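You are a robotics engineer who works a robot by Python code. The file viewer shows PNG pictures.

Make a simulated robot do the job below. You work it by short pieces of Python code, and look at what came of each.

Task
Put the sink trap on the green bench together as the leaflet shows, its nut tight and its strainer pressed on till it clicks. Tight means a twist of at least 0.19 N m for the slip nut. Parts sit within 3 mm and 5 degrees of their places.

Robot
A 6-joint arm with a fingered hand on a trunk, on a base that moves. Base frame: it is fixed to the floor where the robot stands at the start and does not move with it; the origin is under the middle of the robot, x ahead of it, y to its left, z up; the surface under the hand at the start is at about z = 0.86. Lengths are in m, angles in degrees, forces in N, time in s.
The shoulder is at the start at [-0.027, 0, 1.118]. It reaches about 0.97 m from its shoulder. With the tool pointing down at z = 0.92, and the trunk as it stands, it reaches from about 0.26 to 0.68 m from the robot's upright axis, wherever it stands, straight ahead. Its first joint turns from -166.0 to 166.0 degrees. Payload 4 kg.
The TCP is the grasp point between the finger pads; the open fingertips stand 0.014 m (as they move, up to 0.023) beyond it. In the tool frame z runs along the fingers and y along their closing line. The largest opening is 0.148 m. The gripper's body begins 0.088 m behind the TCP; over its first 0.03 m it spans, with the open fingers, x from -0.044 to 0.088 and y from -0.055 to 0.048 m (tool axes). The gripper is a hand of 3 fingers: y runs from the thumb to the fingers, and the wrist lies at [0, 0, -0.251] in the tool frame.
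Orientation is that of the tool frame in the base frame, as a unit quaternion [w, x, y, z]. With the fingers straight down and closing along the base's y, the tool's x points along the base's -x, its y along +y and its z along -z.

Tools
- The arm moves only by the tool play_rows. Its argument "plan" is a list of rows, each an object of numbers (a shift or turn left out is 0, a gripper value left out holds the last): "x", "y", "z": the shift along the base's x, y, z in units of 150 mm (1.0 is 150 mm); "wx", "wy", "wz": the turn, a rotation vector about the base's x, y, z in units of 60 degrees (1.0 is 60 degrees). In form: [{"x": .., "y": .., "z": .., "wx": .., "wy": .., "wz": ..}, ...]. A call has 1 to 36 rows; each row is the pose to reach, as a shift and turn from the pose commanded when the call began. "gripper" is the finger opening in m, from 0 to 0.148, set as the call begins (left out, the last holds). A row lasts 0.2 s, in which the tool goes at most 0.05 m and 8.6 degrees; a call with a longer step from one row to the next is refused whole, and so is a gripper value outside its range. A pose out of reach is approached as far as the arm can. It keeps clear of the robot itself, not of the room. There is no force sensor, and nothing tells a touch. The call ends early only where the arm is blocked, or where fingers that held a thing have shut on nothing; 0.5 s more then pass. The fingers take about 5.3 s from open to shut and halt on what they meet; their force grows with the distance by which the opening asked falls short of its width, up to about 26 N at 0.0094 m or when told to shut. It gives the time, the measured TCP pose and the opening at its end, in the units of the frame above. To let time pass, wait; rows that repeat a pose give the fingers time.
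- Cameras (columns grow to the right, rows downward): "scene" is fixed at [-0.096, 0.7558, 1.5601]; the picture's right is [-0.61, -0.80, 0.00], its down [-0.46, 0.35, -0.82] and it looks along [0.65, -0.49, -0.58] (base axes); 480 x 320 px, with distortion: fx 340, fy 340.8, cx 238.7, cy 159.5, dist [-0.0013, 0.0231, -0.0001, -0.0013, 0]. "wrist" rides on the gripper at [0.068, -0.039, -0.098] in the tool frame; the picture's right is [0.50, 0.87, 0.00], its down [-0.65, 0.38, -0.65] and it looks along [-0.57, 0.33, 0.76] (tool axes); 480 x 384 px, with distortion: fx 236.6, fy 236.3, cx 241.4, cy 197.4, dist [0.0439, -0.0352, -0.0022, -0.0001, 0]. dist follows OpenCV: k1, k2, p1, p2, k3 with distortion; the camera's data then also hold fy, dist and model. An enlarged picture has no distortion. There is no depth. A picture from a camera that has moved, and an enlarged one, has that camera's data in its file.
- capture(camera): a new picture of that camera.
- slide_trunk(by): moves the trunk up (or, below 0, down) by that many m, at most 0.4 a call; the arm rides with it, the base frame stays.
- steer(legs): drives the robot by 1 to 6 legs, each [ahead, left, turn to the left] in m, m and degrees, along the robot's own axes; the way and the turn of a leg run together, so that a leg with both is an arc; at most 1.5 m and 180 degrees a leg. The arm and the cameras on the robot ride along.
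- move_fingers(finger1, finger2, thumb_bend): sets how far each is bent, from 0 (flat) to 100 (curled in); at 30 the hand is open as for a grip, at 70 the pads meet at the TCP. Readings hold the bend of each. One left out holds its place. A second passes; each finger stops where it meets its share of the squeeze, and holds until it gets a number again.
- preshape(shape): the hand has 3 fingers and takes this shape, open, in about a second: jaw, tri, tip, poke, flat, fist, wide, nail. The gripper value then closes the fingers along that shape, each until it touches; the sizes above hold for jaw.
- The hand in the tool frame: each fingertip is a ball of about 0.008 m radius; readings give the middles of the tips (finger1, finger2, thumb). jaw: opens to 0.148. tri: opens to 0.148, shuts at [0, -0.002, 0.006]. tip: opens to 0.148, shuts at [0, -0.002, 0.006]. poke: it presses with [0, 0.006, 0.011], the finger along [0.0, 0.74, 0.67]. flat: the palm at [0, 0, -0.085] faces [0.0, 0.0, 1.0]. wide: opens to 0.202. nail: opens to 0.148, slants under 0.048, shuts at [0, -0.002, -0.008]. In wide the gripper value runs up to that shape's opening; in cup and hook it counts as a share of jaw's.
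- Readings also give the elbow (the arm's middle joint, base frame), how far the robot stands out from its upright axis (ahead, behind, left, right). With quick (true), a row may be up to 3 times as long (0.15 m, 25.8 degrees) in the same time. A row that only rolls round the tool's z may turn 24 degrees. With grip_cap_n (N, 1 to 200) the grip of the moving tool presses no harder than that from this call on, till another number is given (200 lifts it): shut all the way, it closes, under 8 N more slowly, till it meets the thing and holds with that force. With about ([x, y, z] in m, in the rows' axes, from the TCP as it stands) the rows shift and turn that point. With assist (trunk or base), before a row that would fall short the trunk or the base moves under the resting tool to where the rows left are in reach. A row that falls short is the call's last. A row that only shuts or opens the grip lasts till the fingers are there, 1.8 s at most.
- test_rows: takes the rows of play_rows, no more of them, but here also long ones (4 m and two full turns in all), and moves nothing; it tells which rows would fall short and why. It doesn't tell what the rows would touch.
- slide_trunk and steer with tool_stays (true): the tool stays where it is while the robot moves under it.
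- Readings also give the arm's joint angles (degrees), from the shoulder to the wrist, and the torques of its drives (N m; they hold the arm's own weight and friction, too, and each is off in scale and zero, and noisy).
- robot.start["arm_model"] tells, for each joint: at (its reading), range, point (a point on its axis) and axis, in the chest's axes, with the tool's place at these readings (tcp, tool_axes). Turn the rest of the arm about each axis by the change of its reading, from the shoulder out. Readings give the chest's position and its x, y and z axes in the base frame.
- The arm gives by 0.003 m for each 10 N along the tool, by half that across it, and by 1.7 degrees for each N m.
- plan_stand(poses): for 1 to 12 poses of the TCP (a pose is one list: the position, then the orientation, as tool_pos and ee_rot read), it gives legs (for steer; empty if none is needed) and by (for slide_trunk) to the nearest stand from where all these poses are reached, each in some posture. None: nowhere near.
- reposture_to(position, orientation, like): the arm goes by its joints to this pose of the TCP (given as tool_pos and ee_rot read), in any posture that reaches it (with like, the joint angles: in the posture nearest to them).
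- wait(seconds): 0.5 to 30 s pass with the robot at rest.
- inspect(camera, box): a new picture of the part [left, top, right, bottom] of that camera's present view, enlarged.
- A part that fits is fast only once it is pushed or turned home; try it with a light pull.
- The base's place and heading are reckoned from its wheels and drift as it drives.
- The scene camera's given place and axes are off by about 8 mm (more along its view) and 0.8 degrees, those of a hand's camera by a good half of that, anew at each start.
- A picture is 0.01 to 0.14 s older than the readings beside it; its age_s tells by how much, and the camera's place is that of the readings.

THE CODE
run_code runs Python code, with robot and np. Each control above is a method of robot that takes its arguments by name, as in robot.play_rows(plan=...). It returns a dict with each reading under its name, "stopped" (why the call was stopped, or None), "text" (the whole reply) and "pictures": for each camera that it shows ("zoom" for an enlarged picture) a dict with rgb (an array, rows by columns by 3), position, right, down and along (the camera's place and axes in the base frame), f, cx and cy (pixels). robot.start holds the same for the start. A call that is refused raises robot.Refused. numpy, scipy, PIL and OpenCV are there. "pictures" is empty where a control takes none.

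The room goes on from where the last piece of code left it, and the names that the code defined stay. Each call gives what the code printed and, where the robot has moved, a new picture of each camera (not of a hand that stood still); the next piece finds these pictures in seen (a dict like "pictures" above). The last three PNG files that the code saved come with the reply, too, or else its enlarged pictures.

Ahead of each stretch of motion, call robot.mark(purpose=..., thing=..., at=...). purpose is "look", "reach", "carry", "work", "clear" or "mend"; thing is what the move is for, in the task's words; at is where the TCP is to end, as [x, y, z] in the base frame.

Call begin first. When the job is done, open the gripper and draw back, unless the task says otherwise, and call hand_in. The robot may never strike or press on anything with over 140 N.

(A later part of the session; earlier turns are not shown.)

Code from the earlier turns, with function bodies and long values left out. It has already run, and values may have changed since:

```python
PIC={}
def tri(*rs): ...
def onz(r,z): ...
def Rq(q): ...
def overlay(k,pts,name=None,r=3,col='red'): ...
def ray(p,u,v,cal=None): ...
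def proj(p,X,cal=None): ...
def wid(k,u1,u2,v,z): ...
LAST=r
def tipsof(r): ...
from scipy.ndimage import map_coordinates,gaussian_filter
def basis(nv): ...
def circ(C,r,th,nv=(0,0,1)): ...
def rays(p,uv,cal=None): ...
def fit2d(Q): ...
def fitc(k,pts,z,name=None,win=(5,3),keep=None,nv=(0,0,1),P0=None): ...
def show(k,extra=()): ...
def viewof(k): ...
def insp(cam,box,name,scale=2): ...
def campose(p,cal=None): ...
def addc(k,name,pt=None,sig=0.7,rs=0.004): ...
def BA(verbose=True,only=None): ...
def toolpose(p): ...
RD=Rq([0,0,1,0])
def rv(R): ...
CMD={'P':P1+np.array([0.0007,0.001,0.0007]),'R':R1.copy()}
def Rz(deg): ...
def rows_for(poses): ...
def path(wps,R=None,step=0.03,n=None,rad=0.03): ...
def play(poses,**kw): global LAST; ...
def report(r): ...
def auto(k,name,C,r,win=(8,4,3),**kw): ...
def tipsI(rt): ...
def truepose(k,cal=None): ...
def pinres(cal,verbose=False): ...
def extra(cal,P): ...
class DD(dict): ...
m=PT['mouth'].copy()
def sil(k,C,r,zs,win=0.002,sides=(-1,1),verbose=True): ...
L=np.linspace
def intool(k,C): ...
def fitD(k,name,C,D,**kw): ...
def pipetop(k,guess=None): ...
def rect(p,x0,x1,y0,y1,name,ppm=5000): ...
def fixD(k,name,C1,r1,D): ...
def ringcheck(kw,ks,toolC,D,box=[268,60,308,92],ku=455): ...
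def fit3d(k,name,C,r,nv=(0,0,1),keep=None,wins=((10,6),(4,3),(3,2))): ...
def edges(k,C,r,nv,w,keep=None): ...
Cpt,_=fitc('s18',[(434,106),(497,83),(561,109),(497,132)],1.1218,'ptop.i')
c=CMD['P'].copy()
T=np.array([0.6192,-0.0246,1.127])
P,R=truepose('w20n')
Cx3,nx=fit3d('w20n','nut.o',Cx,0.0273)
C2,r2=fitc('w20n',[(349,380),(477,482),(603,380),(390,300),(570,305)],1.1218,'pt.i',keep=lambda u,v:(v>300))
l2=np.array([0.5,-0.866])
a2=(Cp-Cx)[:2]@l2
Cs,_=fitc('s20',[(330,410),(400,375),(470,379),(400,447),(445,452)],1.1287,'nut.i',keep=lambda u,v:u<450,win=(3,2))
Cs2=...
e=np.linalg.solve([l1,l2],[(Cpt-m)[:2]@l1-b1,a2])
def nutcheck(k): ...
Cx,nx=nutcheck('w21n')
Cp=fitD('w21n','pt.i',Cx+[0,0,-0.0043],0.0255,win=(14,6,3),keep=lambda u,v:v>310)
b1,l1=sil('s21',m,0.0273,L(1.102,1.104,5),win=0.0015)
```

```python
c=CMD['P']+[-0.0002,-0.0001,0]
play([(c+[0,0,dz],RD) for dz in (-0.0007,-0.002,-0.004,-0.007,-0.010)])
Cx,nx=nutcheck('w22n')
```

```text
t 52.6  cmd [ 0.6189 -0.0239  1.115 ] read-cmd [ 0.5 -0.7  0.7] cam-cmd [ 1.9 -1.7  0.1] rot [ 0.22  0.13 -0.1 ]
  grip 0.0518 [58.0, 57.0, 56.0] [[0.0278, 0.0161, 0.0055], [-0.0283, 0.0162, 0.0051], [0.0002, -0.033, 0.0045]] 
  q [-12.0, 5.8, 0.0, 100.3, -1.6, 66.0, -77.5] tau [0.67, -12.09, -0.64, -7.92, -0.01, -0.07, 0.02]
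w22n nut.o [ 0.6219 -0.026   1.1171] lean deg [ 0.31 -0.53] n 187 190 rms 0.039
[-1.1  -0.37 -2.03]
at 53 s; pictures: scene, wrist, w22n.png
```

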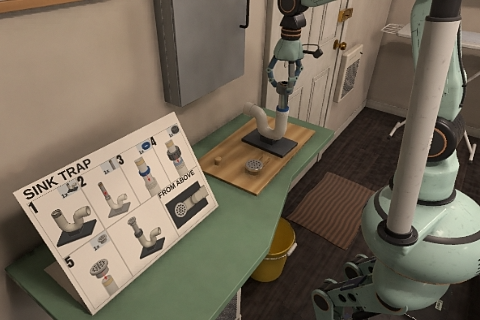

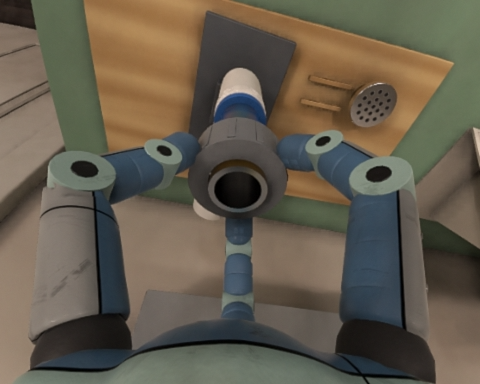

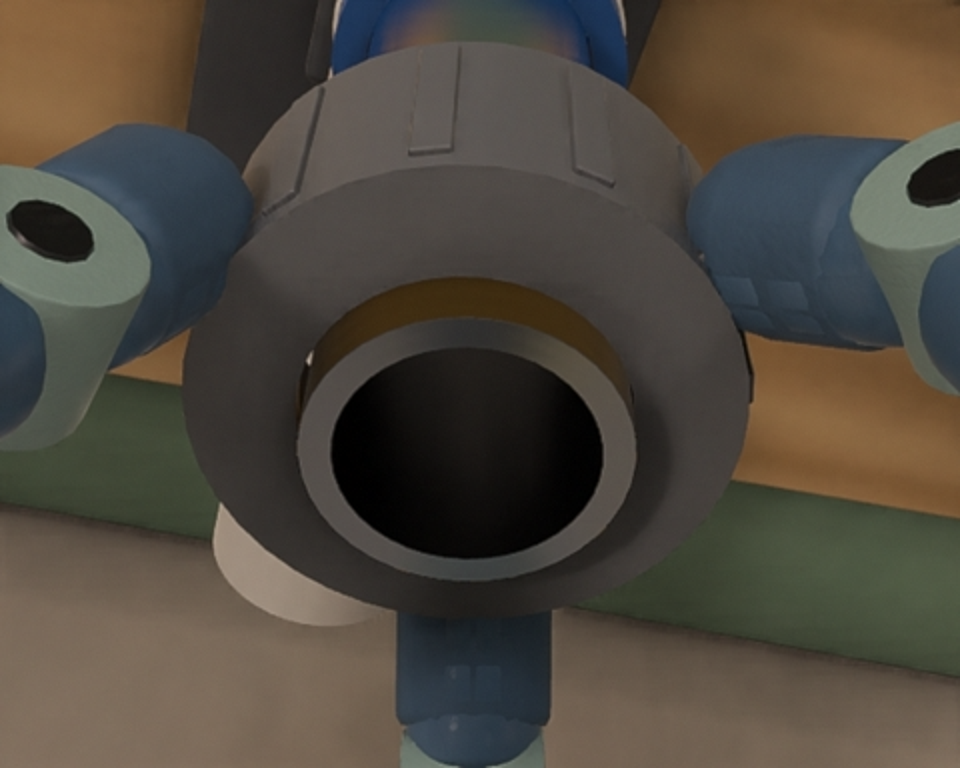

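```python
AX=np.array([0.6200,-0.0243]);NOFF=np.array([-0.0011,-0.00037,0]);YAW=0.0
def npose(yaw,z):
    R=Rz(yaw);return np.r_[AX,z]-R@NOFF,R
def ease(n): t=np.arange(1,n+1)/n;return 3*t**2-2*t**3
def trap(n,k=2):
    w=np.minimum(np.minimum(np.arange(1,n+1),np.arange(n,0,-1))/(k+1),1);return np.cumsum(w)/w.sum()
z0=CMD['P'][2]
play([npose(84*s,z0+(1.0615-z0)*s) for s in trap(13)]);YAW=84.0
print(LAST['text'])
Cx,nx=nutcheck('w23n');insp('scene',[262,84,302,118],'s23')
sil('s23',m,0.0273,L(1.039,1.041,5),win=0.0015);sil('s23',m,0.0217,L(1.012,1.02,8))
```

```text
t 55.6  cmd [ 0.6195 -0.0254  1.0615] read-cmd [ 1.1 -0.2 -1.2] cam-cmd [ 0.8 -0.5 -1.1] rot [-0.35  0.16  0.19]
  grip 0.0514 [58.0, 57.0, 56.0] [[0.0271, 0.0156, 0.0056], [-0.0295, 0.016, 0.0046], [0.0002, -0.033, 0.0045]] 
  q [-11.9, 9.1, 0.0, 105.5, -2.1, 57.8, -161.4] tau [-0.01, -12.9, -0.01, -7.34, 0.03, -0.11, 0.1]
clock: 55.6
tool_pos: [0.6206, -0.0256, 1.0603]
ee_rot: [-0.002, -0.671, 0.741, 0.0]
grip_width: 0.0514
shape: jaw
bend: [58.0, 57.0, 56.0]
fingertips: [[0.0271, 0.0156, 0.0056], [-0.0295, 0.016, 0.0046], [0.0002, -0.033, 0.0045]]
joint angles: [-11.9, 9.1, 0.0, 105.5, -2.1, 57.8, -161.4]
joint torques: [-0.01, -12.9, -0.01, -7.34, 0.03, -0.11, 0.1]
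elbow: [0.3125, -0.0942, 1.4652]
joints allow a turn about the tool's z of: [330.0, -10.0]
trunk travel left (down, up): [-0.268, 0.049]
robot x, y, heading: [0.1925, -0.111, -0.0]
stands out: [0.496, 0.283, 0.35, 0.26]
chest position: [0.1409, -0.1118, 1.1212]
chest axes: [[0.9902, -0.0034, -0.1395], [0.0035, 1.0, 0.0], [0.1395, -0.0005, 0.9902]]
w23n nut.o [ 0.6208 -0.0249  1.0621] lean deg [-0.04  0.2 ] n 146 148 rms 0.044
[-1.04 -0.41 -1.78]
s23 z 1.040 off -0.48 D 55.41 lat [-0.7354 -0.6777]
s23 z 1.016 off -0.05 D 43.30 lat [-0.7354 -0.6777]
at 56 s; pictures: scene, wrist, w23n.png, s23.png
```

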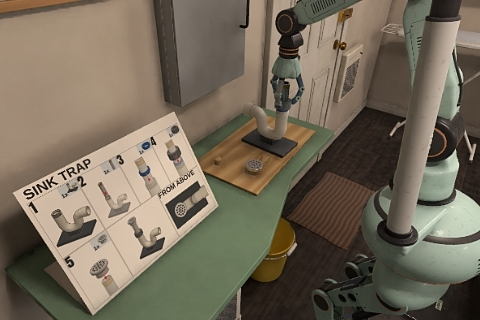

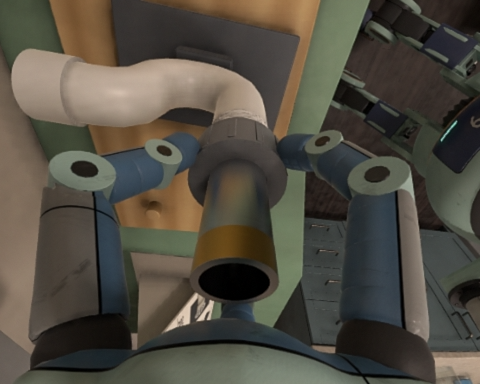

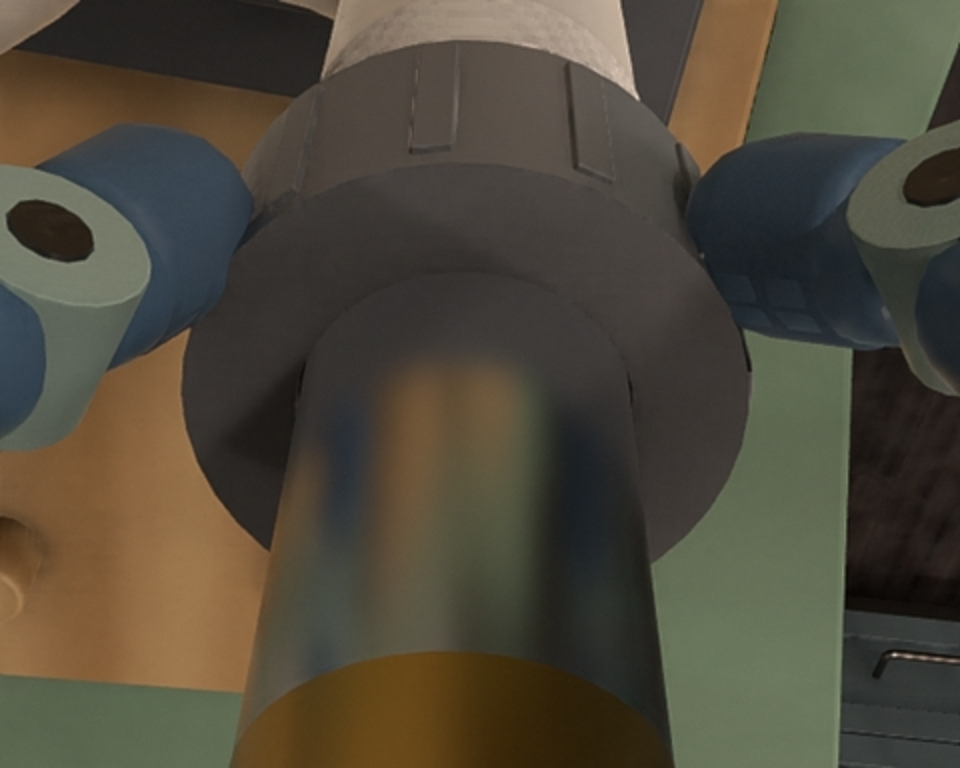

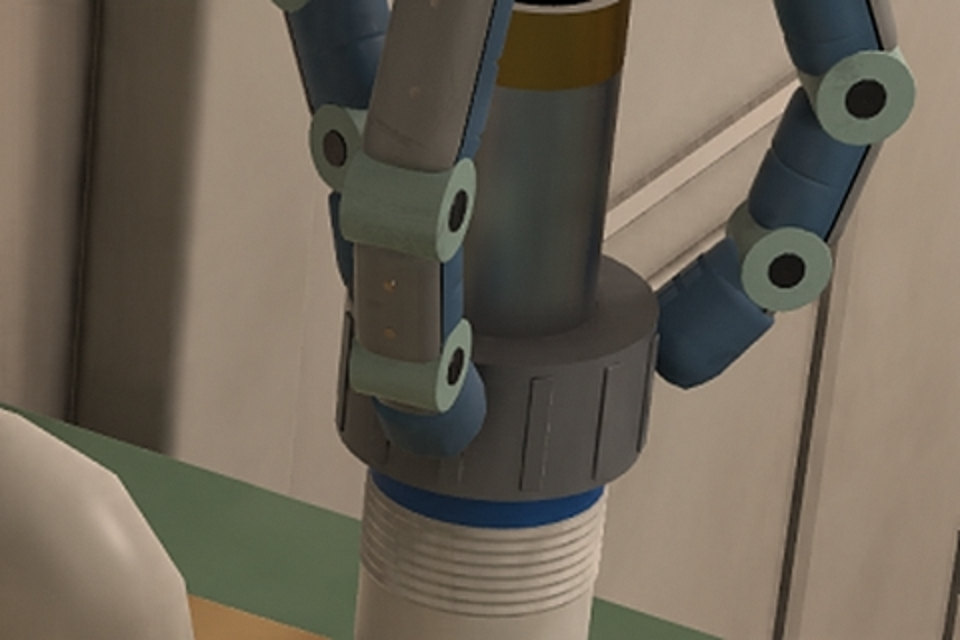

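```python
AX=AX+[-0.0002,-0.0002];z0=CMD['P'][2]
play([npose(YAW,z0+(1.047-z0)*s) for s in ease(6)])
Cx,nx=nutcheck('w24n');insp('scene',[262,84,302,118],'s24')
def nutz(k,z0,w=0.004):
    """height of the nut's lower edge from the scene picture"""
    p=PIC[k];s=p['scale'];img=gaussian_filter(p['rgb'].astype(float).sum(2),0.7);zs=np.arange(z0-w,z0+w,0.0001);th=np.radians(L(100,200,40));I=[]
    for z in zs:
        G=(proj(p,circ([m[0],m[1],z],0.0273,th))+0.5)/s-0.5;I.append(map_coordinates(img,[G[:,1],G[:,0]],order=3))
    g=-np.gradient(np.array(I),axis=0);zz=zs[g.argmax(0)];print(k,'nut bottom %.4f'%np.median(zz),'below mouth %.1f'%(1000*(m[2]-np.median(zz))));return np.median(zz)
nutz('s23',1.037);nutz('s24',1.025)
```

```text
t 57.0  cmd [ 0.6193 -0.0256  1.047 ] read-cmd [-0.   0.3 -0.1] cam-cmd [ 1.2 -0.3 -0.3] rot [-0.21  0.1   0.18]
  grip 0.0514 [58.0, 57.0, 56.0] [[0.0269, 0.0149, 0.0064], [-0.0277, 0.0158, 0.0046], [0.0002, -0.033, 0.0045]] 
  q [-11.8, 10.0, 0.0, 106.7, -2.1, 55.6, -161.4] tau [0.06, -12.98, -0.13, -7.3, 0.0, -0.09, 0.05]
w24n nut.o [ 0.6211 -0.025   1.0485] lean deg [-0.1   0.02] n 151 154 rms 0.050
[-0.91 -0.45 -1.8 ]
s23 nut bottom 1.0356 below mouth -8.3
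s24 nut bottom 1.0218 below mouth 5.5
at 57 s; pictures: scene, wrist, w24n.png, s24.png
```

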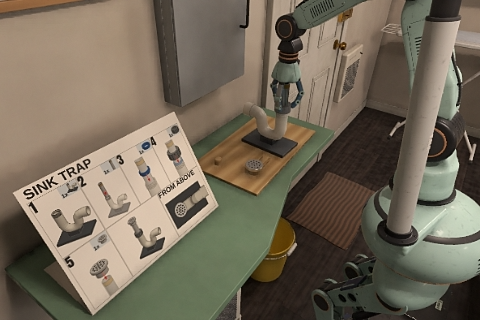

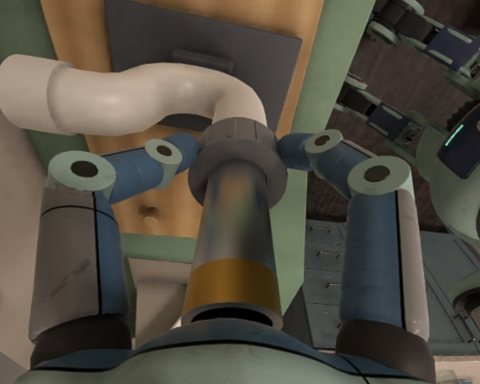

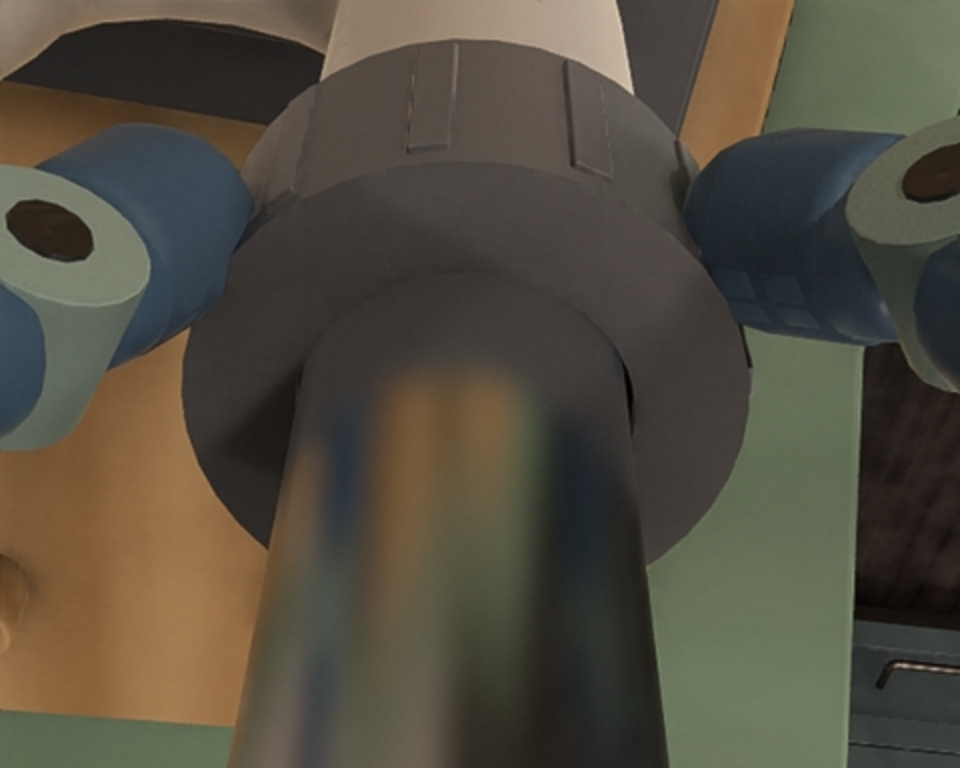

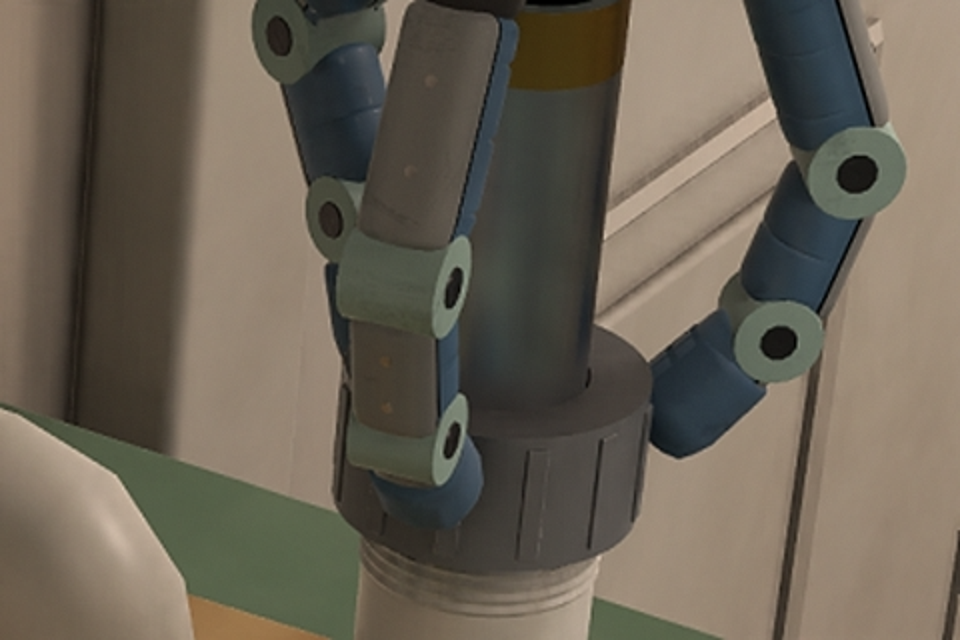

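```python
z0=CMD['P'][2]
play([npose(YAW,z0+(1.0415-z0)*s) for s in ease(3)])
Cx,nx=nutcheck('w25n');insp('scene',[262,84,302,118],'s25');nutz('s25',1.018)
```

```text
t 57.9  cmd [ 0.6193 -0.0256  1.0415] read-cmd [ 0.7 -1.   2.7] cam-cmd [ 0.4 -0.1  2.8] rot [-0.25 -0.02  0.04]
  grip 0.051 [58.0, 57.0, 56.0] [[0.0269, 0.0149, 0.0064], [-0.0277, 0.0158, 0.0046], [0.0002, -0.033, 0.0045]] 
  q [-11.8, 10.2, 0.0, 106.8, -2.2, 55.2, -161.3] tau [0.16, -10.11, -0.26, -4.97, -0.04, -0.16, 0.15]
w25n nut.o [ 0.6203 -0.0249  1.0467] lean deg [-0.05  0.09] n 143 147 rms 0.042
[-0.79 -0.5  -2.44]
s25 nut bottom 1.0204 below mouth 6.9
at 58 s; pictures: scene, wrist, w25n.png, s25.png
```

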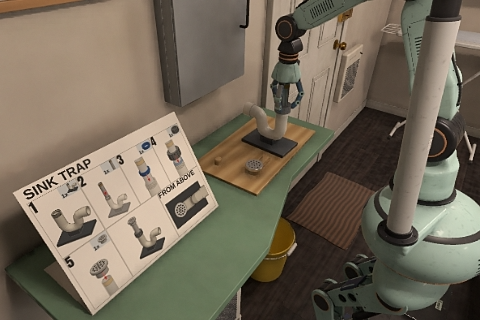

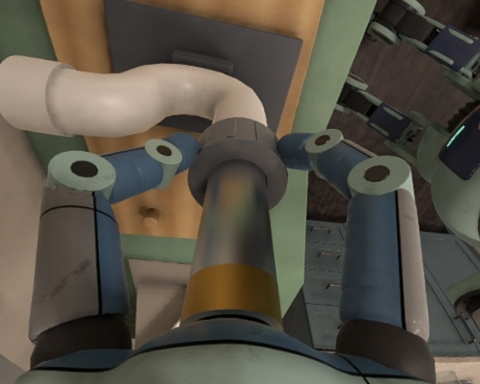

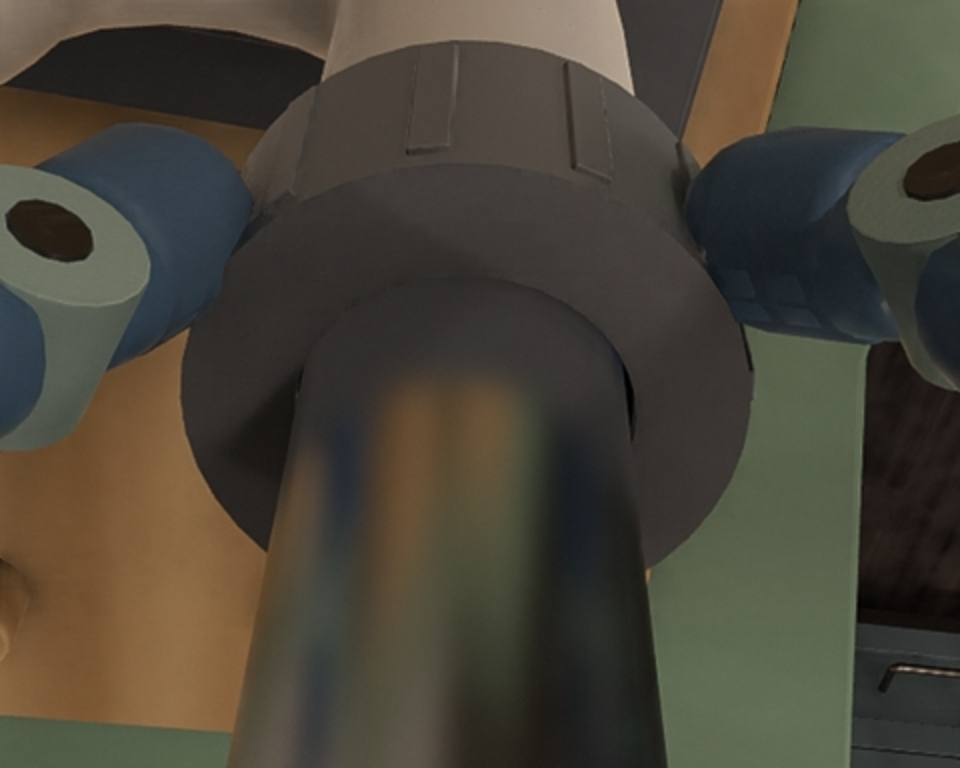

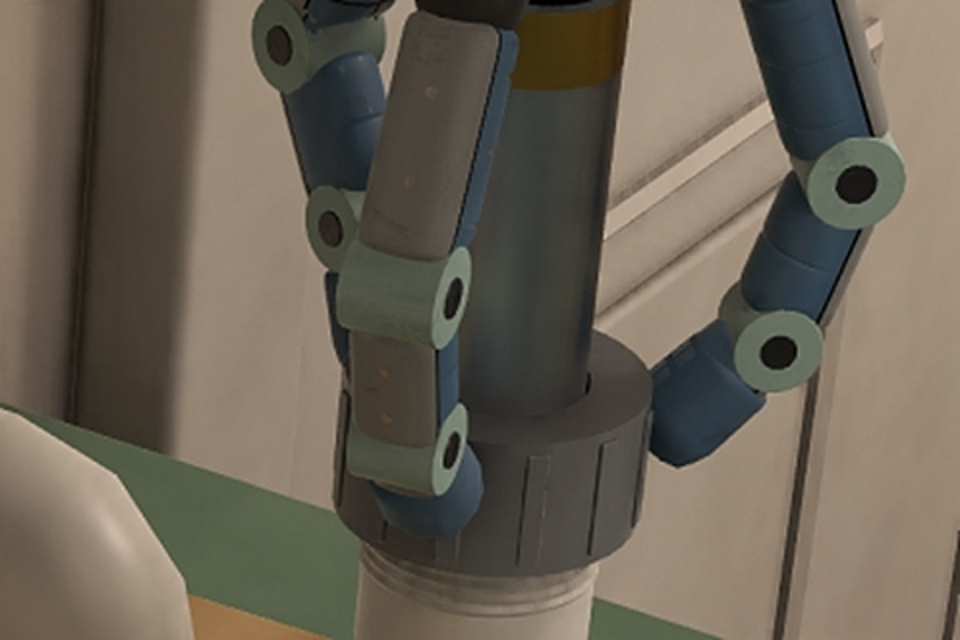

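```python
NOFF=np.array([-0.0008,-0.0005,0]);AX=(CMD['P']+CMD['R']@NOFF)[:2];print(AX)
def turn(dyaw,z1=None,rate=8.2,**kw):
    global YAW
    z0=CMD['P'][2];z1=z0 if z1 is None else z1
    n=int(np.ceil(abs(dyaw)/rate))+1
    r=play([npose(YAW+dyaw*s,z0+(z1-z0)*s) for s in trap(n,1)],**kw);YAW+=dyaw;return r
robot.mark(purpose='work',thing='slip nut',at=[float(AX[0]),float(AX[1]),1.037])
turn(-164,1.041)
Cx,nx=nutcheck('w26n');insp('scene',[262,84,302,118],'s26');nutz('s26',1.018)
```

```text
[ 0.6199 -0.0248]
t 62.5  cmd [ 0.6203 -0.0239  1.041 ] read-cmd [0.4 0.  2.7] cam-cmd [1.3 0.5 2.5] rot [ 0.23 -0.3  -0.02]
  grip 0.0511 [58.0, 57.0, 56.0] [[0.0269, 0.0149, 0.0064], [-0.0277, 0.0158, 0.0046], [0.0002, -0.033, 0.0045]] 
  q [-11.7, 10.2, 0.0, 107.0, -1.7, 54.7, 2.4] tau [0.92, -9.8, -0.51, -3.83, -0.19, 0.53, 0.08]
w26n nut.o [ 0.6216 -0.0243  1.046 ] lean deg [-0.12  0.04] n 143 144 rms 0.045
[-0.84 -0.12 -2.44]
s26 nut bottom 1.0187 below mouth 8.6
at 62 s; pictures: scene, wrist, w26n.png, s26.png
```

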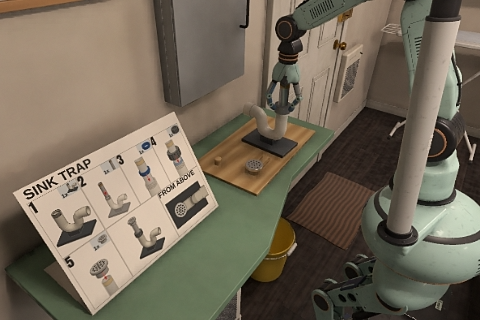

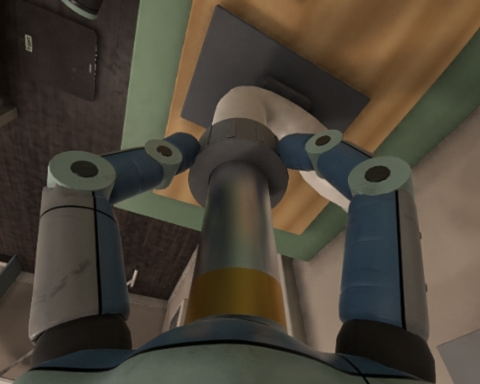

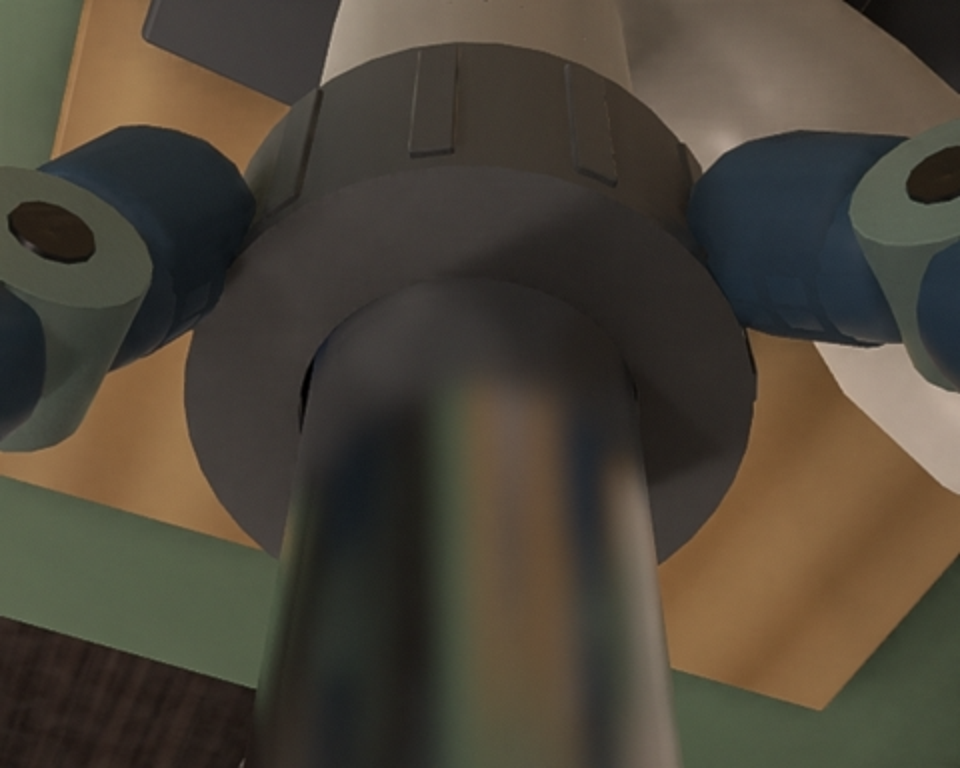

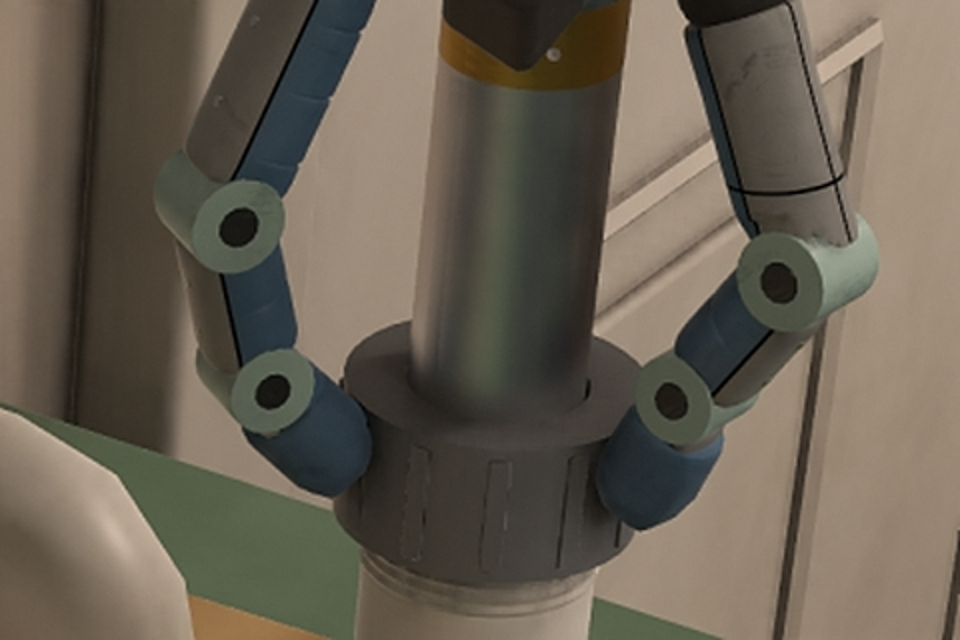

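```python
def nutz(k,z0,w=0.003):
    """height of the nut's top face, from its outer rim against the background and its front edge"""
    p=PIC[k];s=p['scale'];img=gaussian_filter(np.log(p['rgb'].astype(float).sum(2)+10),0.7);zs=np.arange(z0-w,z0+w,0.0001)
    out=[]
    for th,dz,sg in [(np.r_[L(8,35,10),L(-128,-100,10)],0.0262,1),(np.r_[L(52,76,10),L(190,214,10)],0,-1)]:
        I=[]
        for z in zs:
            G=(proj(p,circ([m[0]+0.0001,m[1]+0.0001,z+dz],0.0273,np.radians(th)))+0.5)/s-0.5;I.append(map_coordinates(img,[G[:,1],G[:,0]],order=3))
        g=sg*np.gradient(np.array(I),axis=0);zz=zs[g.argmax(0)];ok=g.max(0)>0.5*g.max();out.append(1000*(m[2]-np.median(zz[ok])))
    print(k,'below mouth: by top %.2f, by bottom %.2f'%tuple(out))
nutz('s24',1.022);nutz('s25',1.020);nutz('s26',1.019)
AX=AX+[0.0004,0.0]
turn(-164,1.0415)
Cx,nx=nutcheck('w27n');insp('scene',[262,84,302,118],'s27');nutz('s27',1.018)
```

```text
s24 below mouth: by top 5.73, by bottom 5.43
s25 below mouth: by top 6.63, by bottom 6.38
s26 below mouth: by top 7.83, by bottom 7.53
t 67.0  cmd [ 0.6202 -0.0258  1.0415] read-cmd [ 0.7 -1.3  1.9] cam-cmd [ 0.  -0.9  0.8] rot [-0.14 -0.1  -0.05]
  grip 0.0514 [58.0, 57.0, 56.0] [[0.0269, 0.0149, 0.0064], [-0.0277, 0.0158, 0.0046], [0.0002, -0.033, 0.0045]] 
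  q [-11.7, 10.3, 0.0, 107.0, -2.1, 54.9, 166.6] tau [0.28, -11.43, 0.27, -6.23, 0.04, 0.13, 0.09]
w27n nut.o [ 0.6202 -0.0257  1.0445] lean deg [-0.02  0.08] n 157 161 rms 0.048
[-0.85 -0.47 -2.21]
s27 below mouth: by top 8.93, by bottom 8.68
at 67 s; pictures: scene, wrist, w27n.png, s27.png
```

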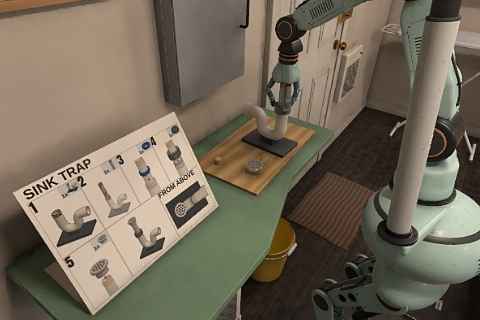

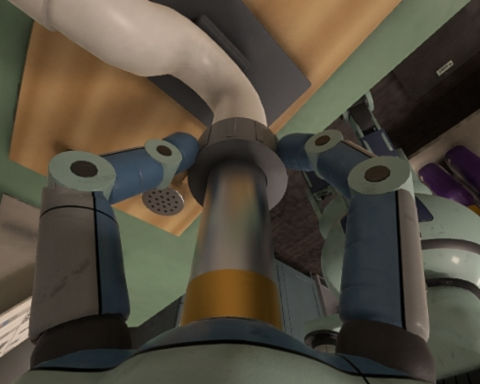

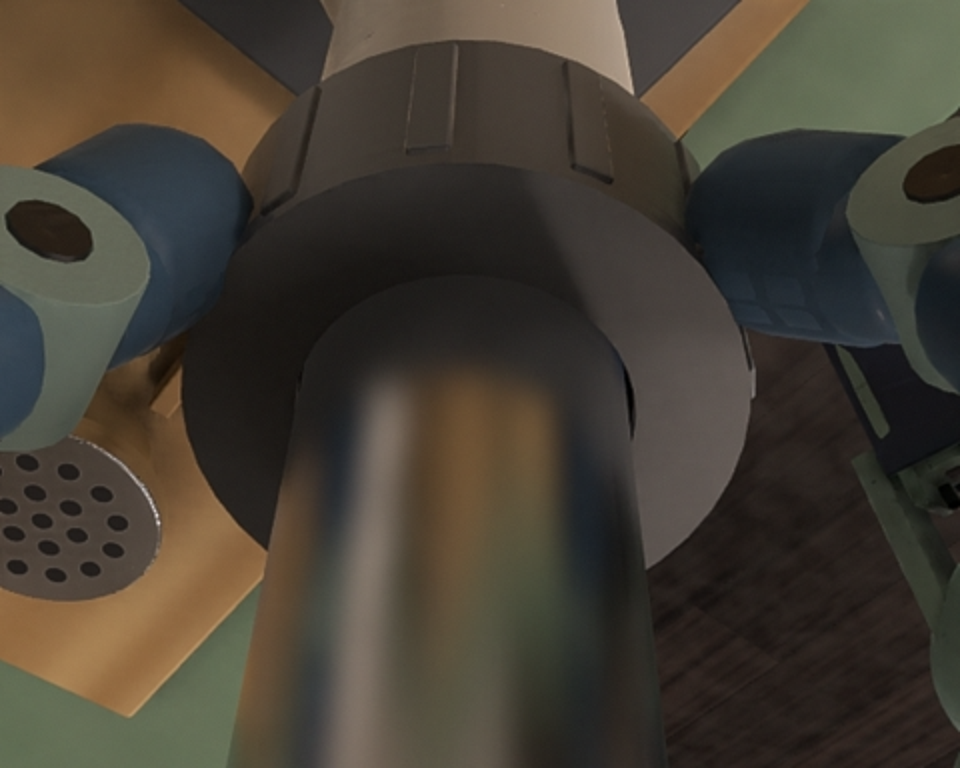

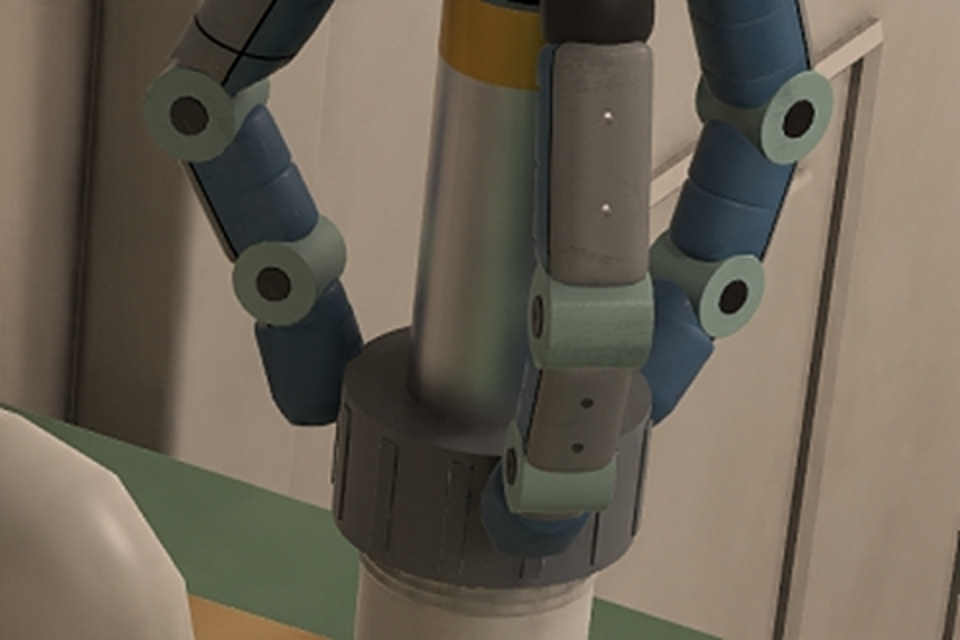

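```python
def roll(dyaw,dz=0.0,rate=22,pre=None,**kw):
    global YAW,LAST
    n=int(np.ceil(abs(dyaw)/rate))+2;sh=np.zeros(3) if pre is None else np.asarray(pre)-CMD['P']
    rows=[dict(x=float(sh[0]/.15),y=float(sh[1]/.15),z=float((sh[2]+dz*s)/.15),wz=float(dyaw*s/60)) for s in (list(trap(n,2)) if pre is None else [0]+list(trap(n,2)))]
    r=robot.play_rows(plan=rows,**kw);LAST=r;YAW+=dyaw;CMD['P']=CMD['P']+sh+[0,0,dz];CMD['R']=Rz(YAW);report(r);return r
play([(CMD['P'],CMD['R'])],gripper=0.064)
roll(332,pre=[AX[0],AX[1]+0.0002,1.0425])
Cx,nx=nutcheck('w28n');insp('scene',[262,84,302,118],'s28');nutz('s28',1.018)
```

```text
t 67.9  cmd [ 0.6202 -0.0258  1.0415] read-cmd [ 0.  -1.7 -0.2] cam-cmd [ 1.5 -0.1 -0.2] rot [-0.06 -0.02 -0.02]
  grip 0.0645 [53.0, 53.0, 52.0] [[0.0347, 0.02, 0.0062], [-0.0333, 0.0194, 0.0055], [0.0008, -0.0399, 0.0052]] 
  q [-11.7, 10.3, 0.0, 107.1, -2.1, 54.7, 166.6] tau [0.03, -13.32, -0.02, -6.97, -0.04, -0.13, 0.01]
t 72.1  cmd [ 0.6203 -0.0246  1.0425] read-cmd [ 0.4 -1.3  0.6] cam-cmd [ 2.  -1.  -1.3] rot [ 0.09 -0.06  0.17]
  grip 0.0645 [53.0, 53.0, 52.0] [[0.0347, 0.02, 0.0062], [-0.0344, 0.0198, 0.0057], [0.0008, -0.0399, 0.0052]] 
  q [-11.7, 10.3, 0.0, 106.9, -1.8, 55.0, -165.7] tau [0.66, -13.53, -0.5, -7.13, 0.06, -0.12, 0.06]
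w28n nut.o [ 0.6223 -0.0261  1.0434] lean deg [-0.17  0.03] n 142 147 rms 0.045
[ 0.44 -0.03 -2.21]
s28 below mouth: by top 7.63, by bottom 8.73
at 72 s; pictures: scene, wrist, w28n.png, s28.png
```

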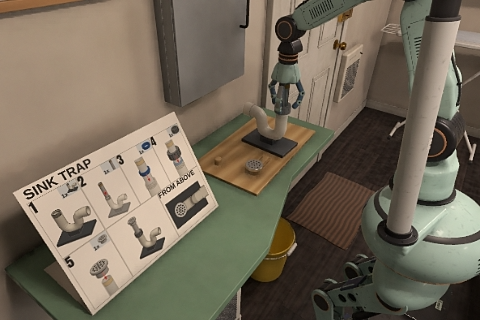

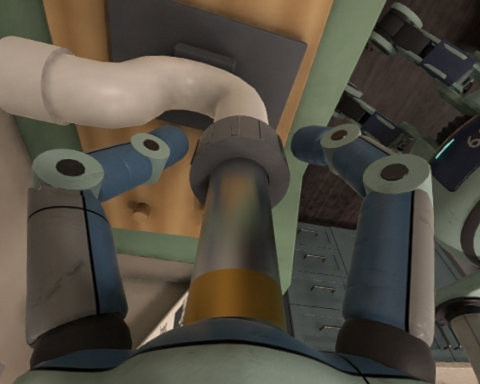

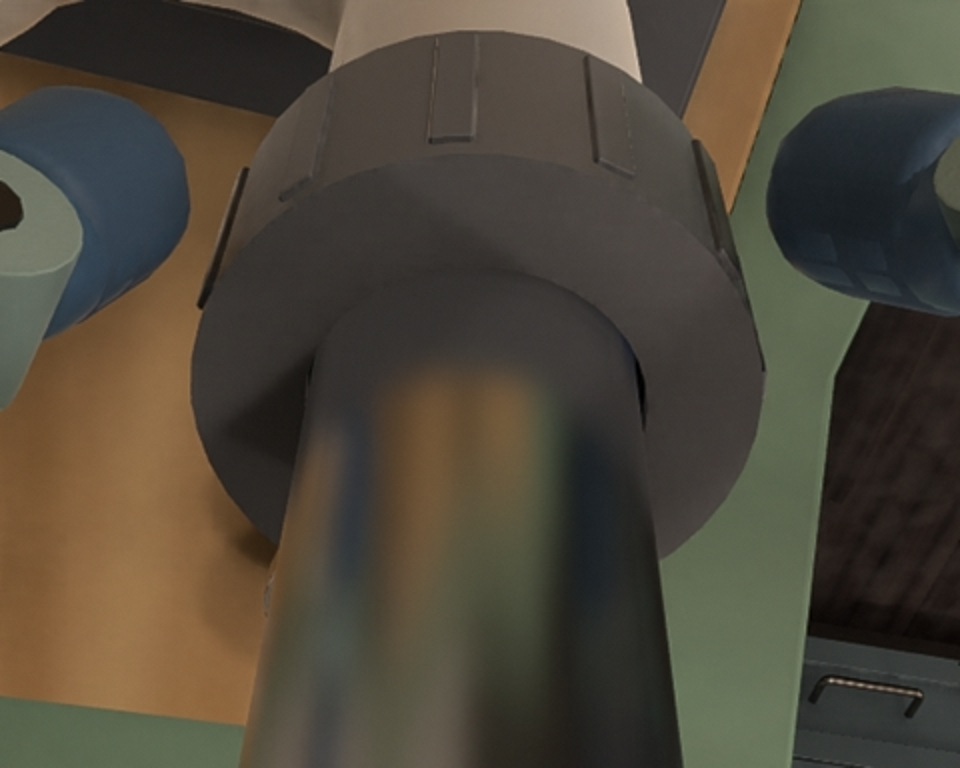

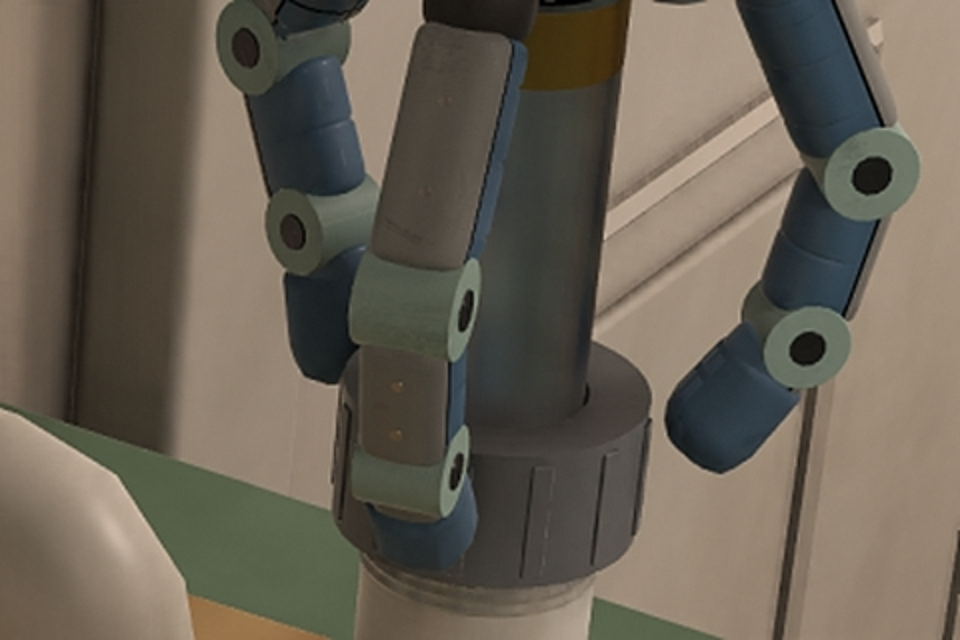

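```python
def ribs(k,C):
    """phase of the ribs in the tool frame, degrees (mod 30)"""
    p=PIC[k];s=p['scale'];img=np.log(p['rgb'].astype(float).sum(2)+10);P,R=truepose(k);th=np.radians(np.arange(-72,12,0.1));I=0
    for dz in L(0.005,0.02,16):
        X=C+(np.c_[0.0277*np.cos(th),0.0277*np.sin(th),np.full(len(th),dz)])@R.T;G=(proj(p,X)+0.5)/s-0.5;I=I+map_coordinates(img,[G[:,1],G[:,0]],order=3)
    g=abs(np.gradient(gaussian_filter(I,2)));g=np.minimum(g,np.percentile(g,97));z=(g*np.exp(12j*th)).sum()
    print(k,'rib phase %.1f'%(np.degrees(np.angle(z))/12))
def chk(i,zg):
    Cx,nx=nutcheck('w%dn'%i);ribs('w%dn'%i,Cx);insp('scene',[262,84,302,118],'s%d'%i);nutz('s%d'%i,zg)
ribs('w28n',Cx)
play([(CMD['P']+[0,-0.0002,0],CMD['R'])],gripper=0.0,grip_cap_n=16)
try: roll(-165,dz=-0.0014,rate=15)
except robot.Refused as ex: print(ex)
chk(29,1.0175)
```

```text
w28n rib phase -5.4
t 74.1  cmd [ 0.6203 -0.0248  1.0425] read-cmd [ 0.5 -1.2  0.1] cam-cmd [0.3 0.7 0.3] rot [ 0.18  0.02 -0.09]
  grip 0.0507 [57.0, 57.0, 56.0] [[0.028, 0.0163, 0.0051], [-0.0275, 0.016, 0.0048], [0.0002, -0.0323, 0.0049]] 
  q [-11.7, 10.3, 0.0, 107.0, -1.8, 54.8, -165.4] tau [-0.81, -14.3, -0.36, -7.29, 0.26, 0.23, 0.07]
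t 77.1  cmd [ 0.6203 -0.0248  1.0411] read-cmd [ 0.7 -0.9  1.2] cam-cmd [-0.4  0.9 -1.3] rot [-0.13 -0.14 -0.28]
  grip 0.0507 [57.0, 57.0, 56.0] [[0.0273, 0.0159, 0.0042], [-0.0287, 0.0151, 0.0044], [0.0001, -0.0327, 0.0051]] 
  q [-11.9, 10.3, 0.0, 107.3, -2.2, 54.4, 0.1] tau [0.55, -13.98, -0.76, -6.24, 0.12, 0.94, 0.12]
w29n nut.o [ 0.6204 -0.0241  1.0425] lean deg [0.   0.03] n 138 144 rms 0.047
[-0.33  0.44 -2.75]
w29n rib phase -2.9
s29 below mouth: by top 10.13, by bottom 9.83
at 77 s; pictures: scene, wrist, w29n.png, s29.png
```

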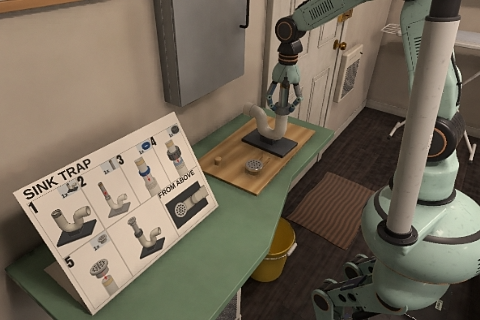

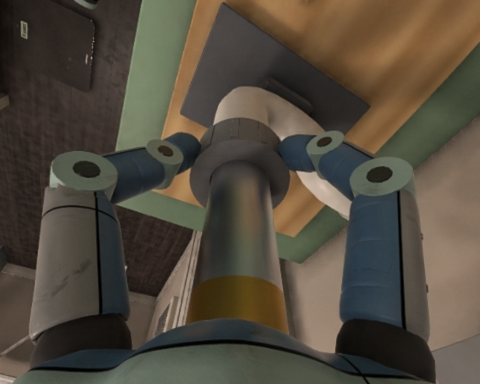

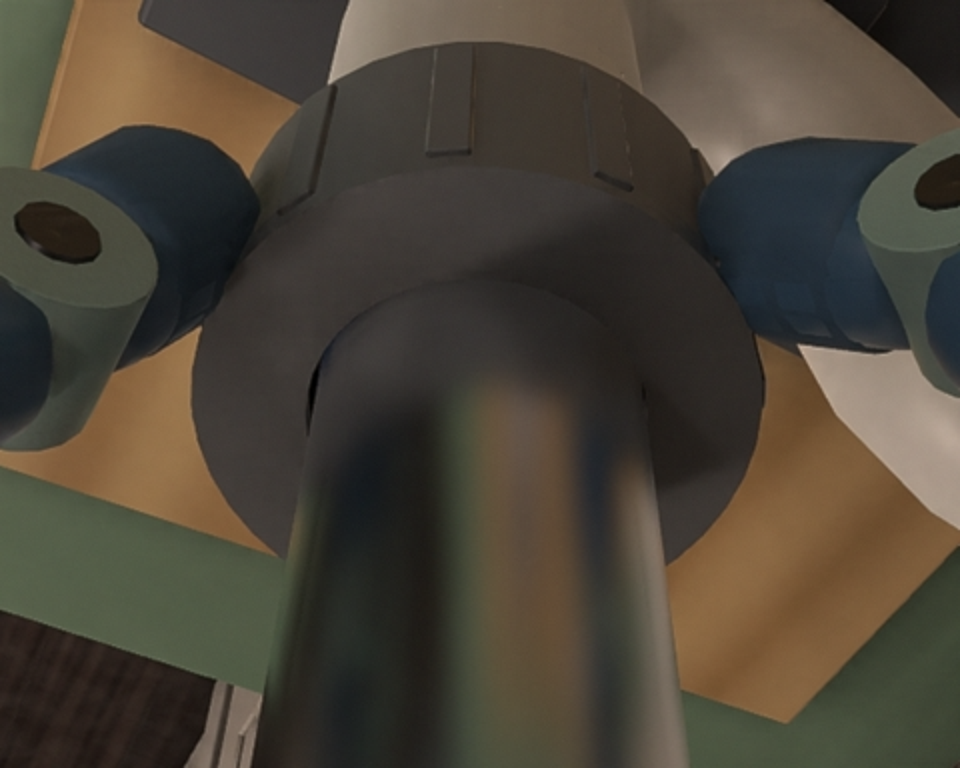

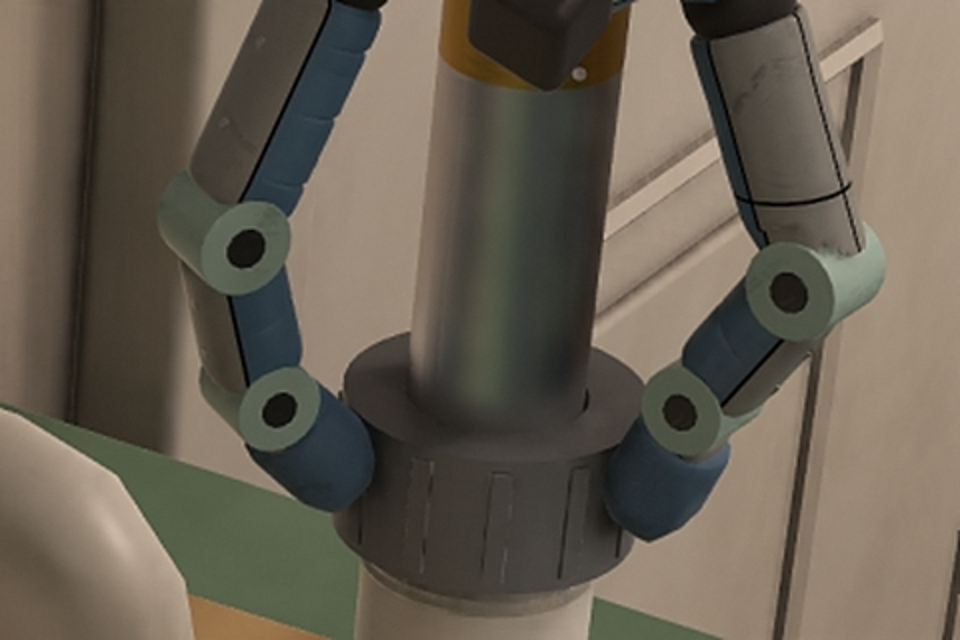

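```python
roll(-167,dz=-0.0012,rate=15);chk(30,1.0163)
```

```text
t 80.2  cmd [ 0.6203 -0.0248  1.0399] read-cmd [-0.7 -1.2  1.2] cam-cmd [ 0.5  0.2 -1.7] rot [0.05 0.17 0.11]
  grip 0.0508 [57.0, 57.0, 56.0] [[0.028, 0.016, 0.0054], [-0.0266, 0.0157, 0.0051], [-0.0002, -0.0327, 0.0043]] 
  q [-11.7, 10.5, 0.0, 107.2, -1.9, 54.6, 166.4] tau [-0.2, -13.7, 0.23, -7.98, 0.02, 0.0, 0.08]
w30n nut.o [ 0.621  -0.0247  1.041 ] lean deg [0.07 0.1 ] n 163 166 rms 0.041
[ 0.16 -0.16 -2.8 ]
w30n rib phase -3.9
s30 below mouth: by top 11.38, by bottom 11.03
at 80 s; pictures: scene, wrist, w30n.png, s30.png
```

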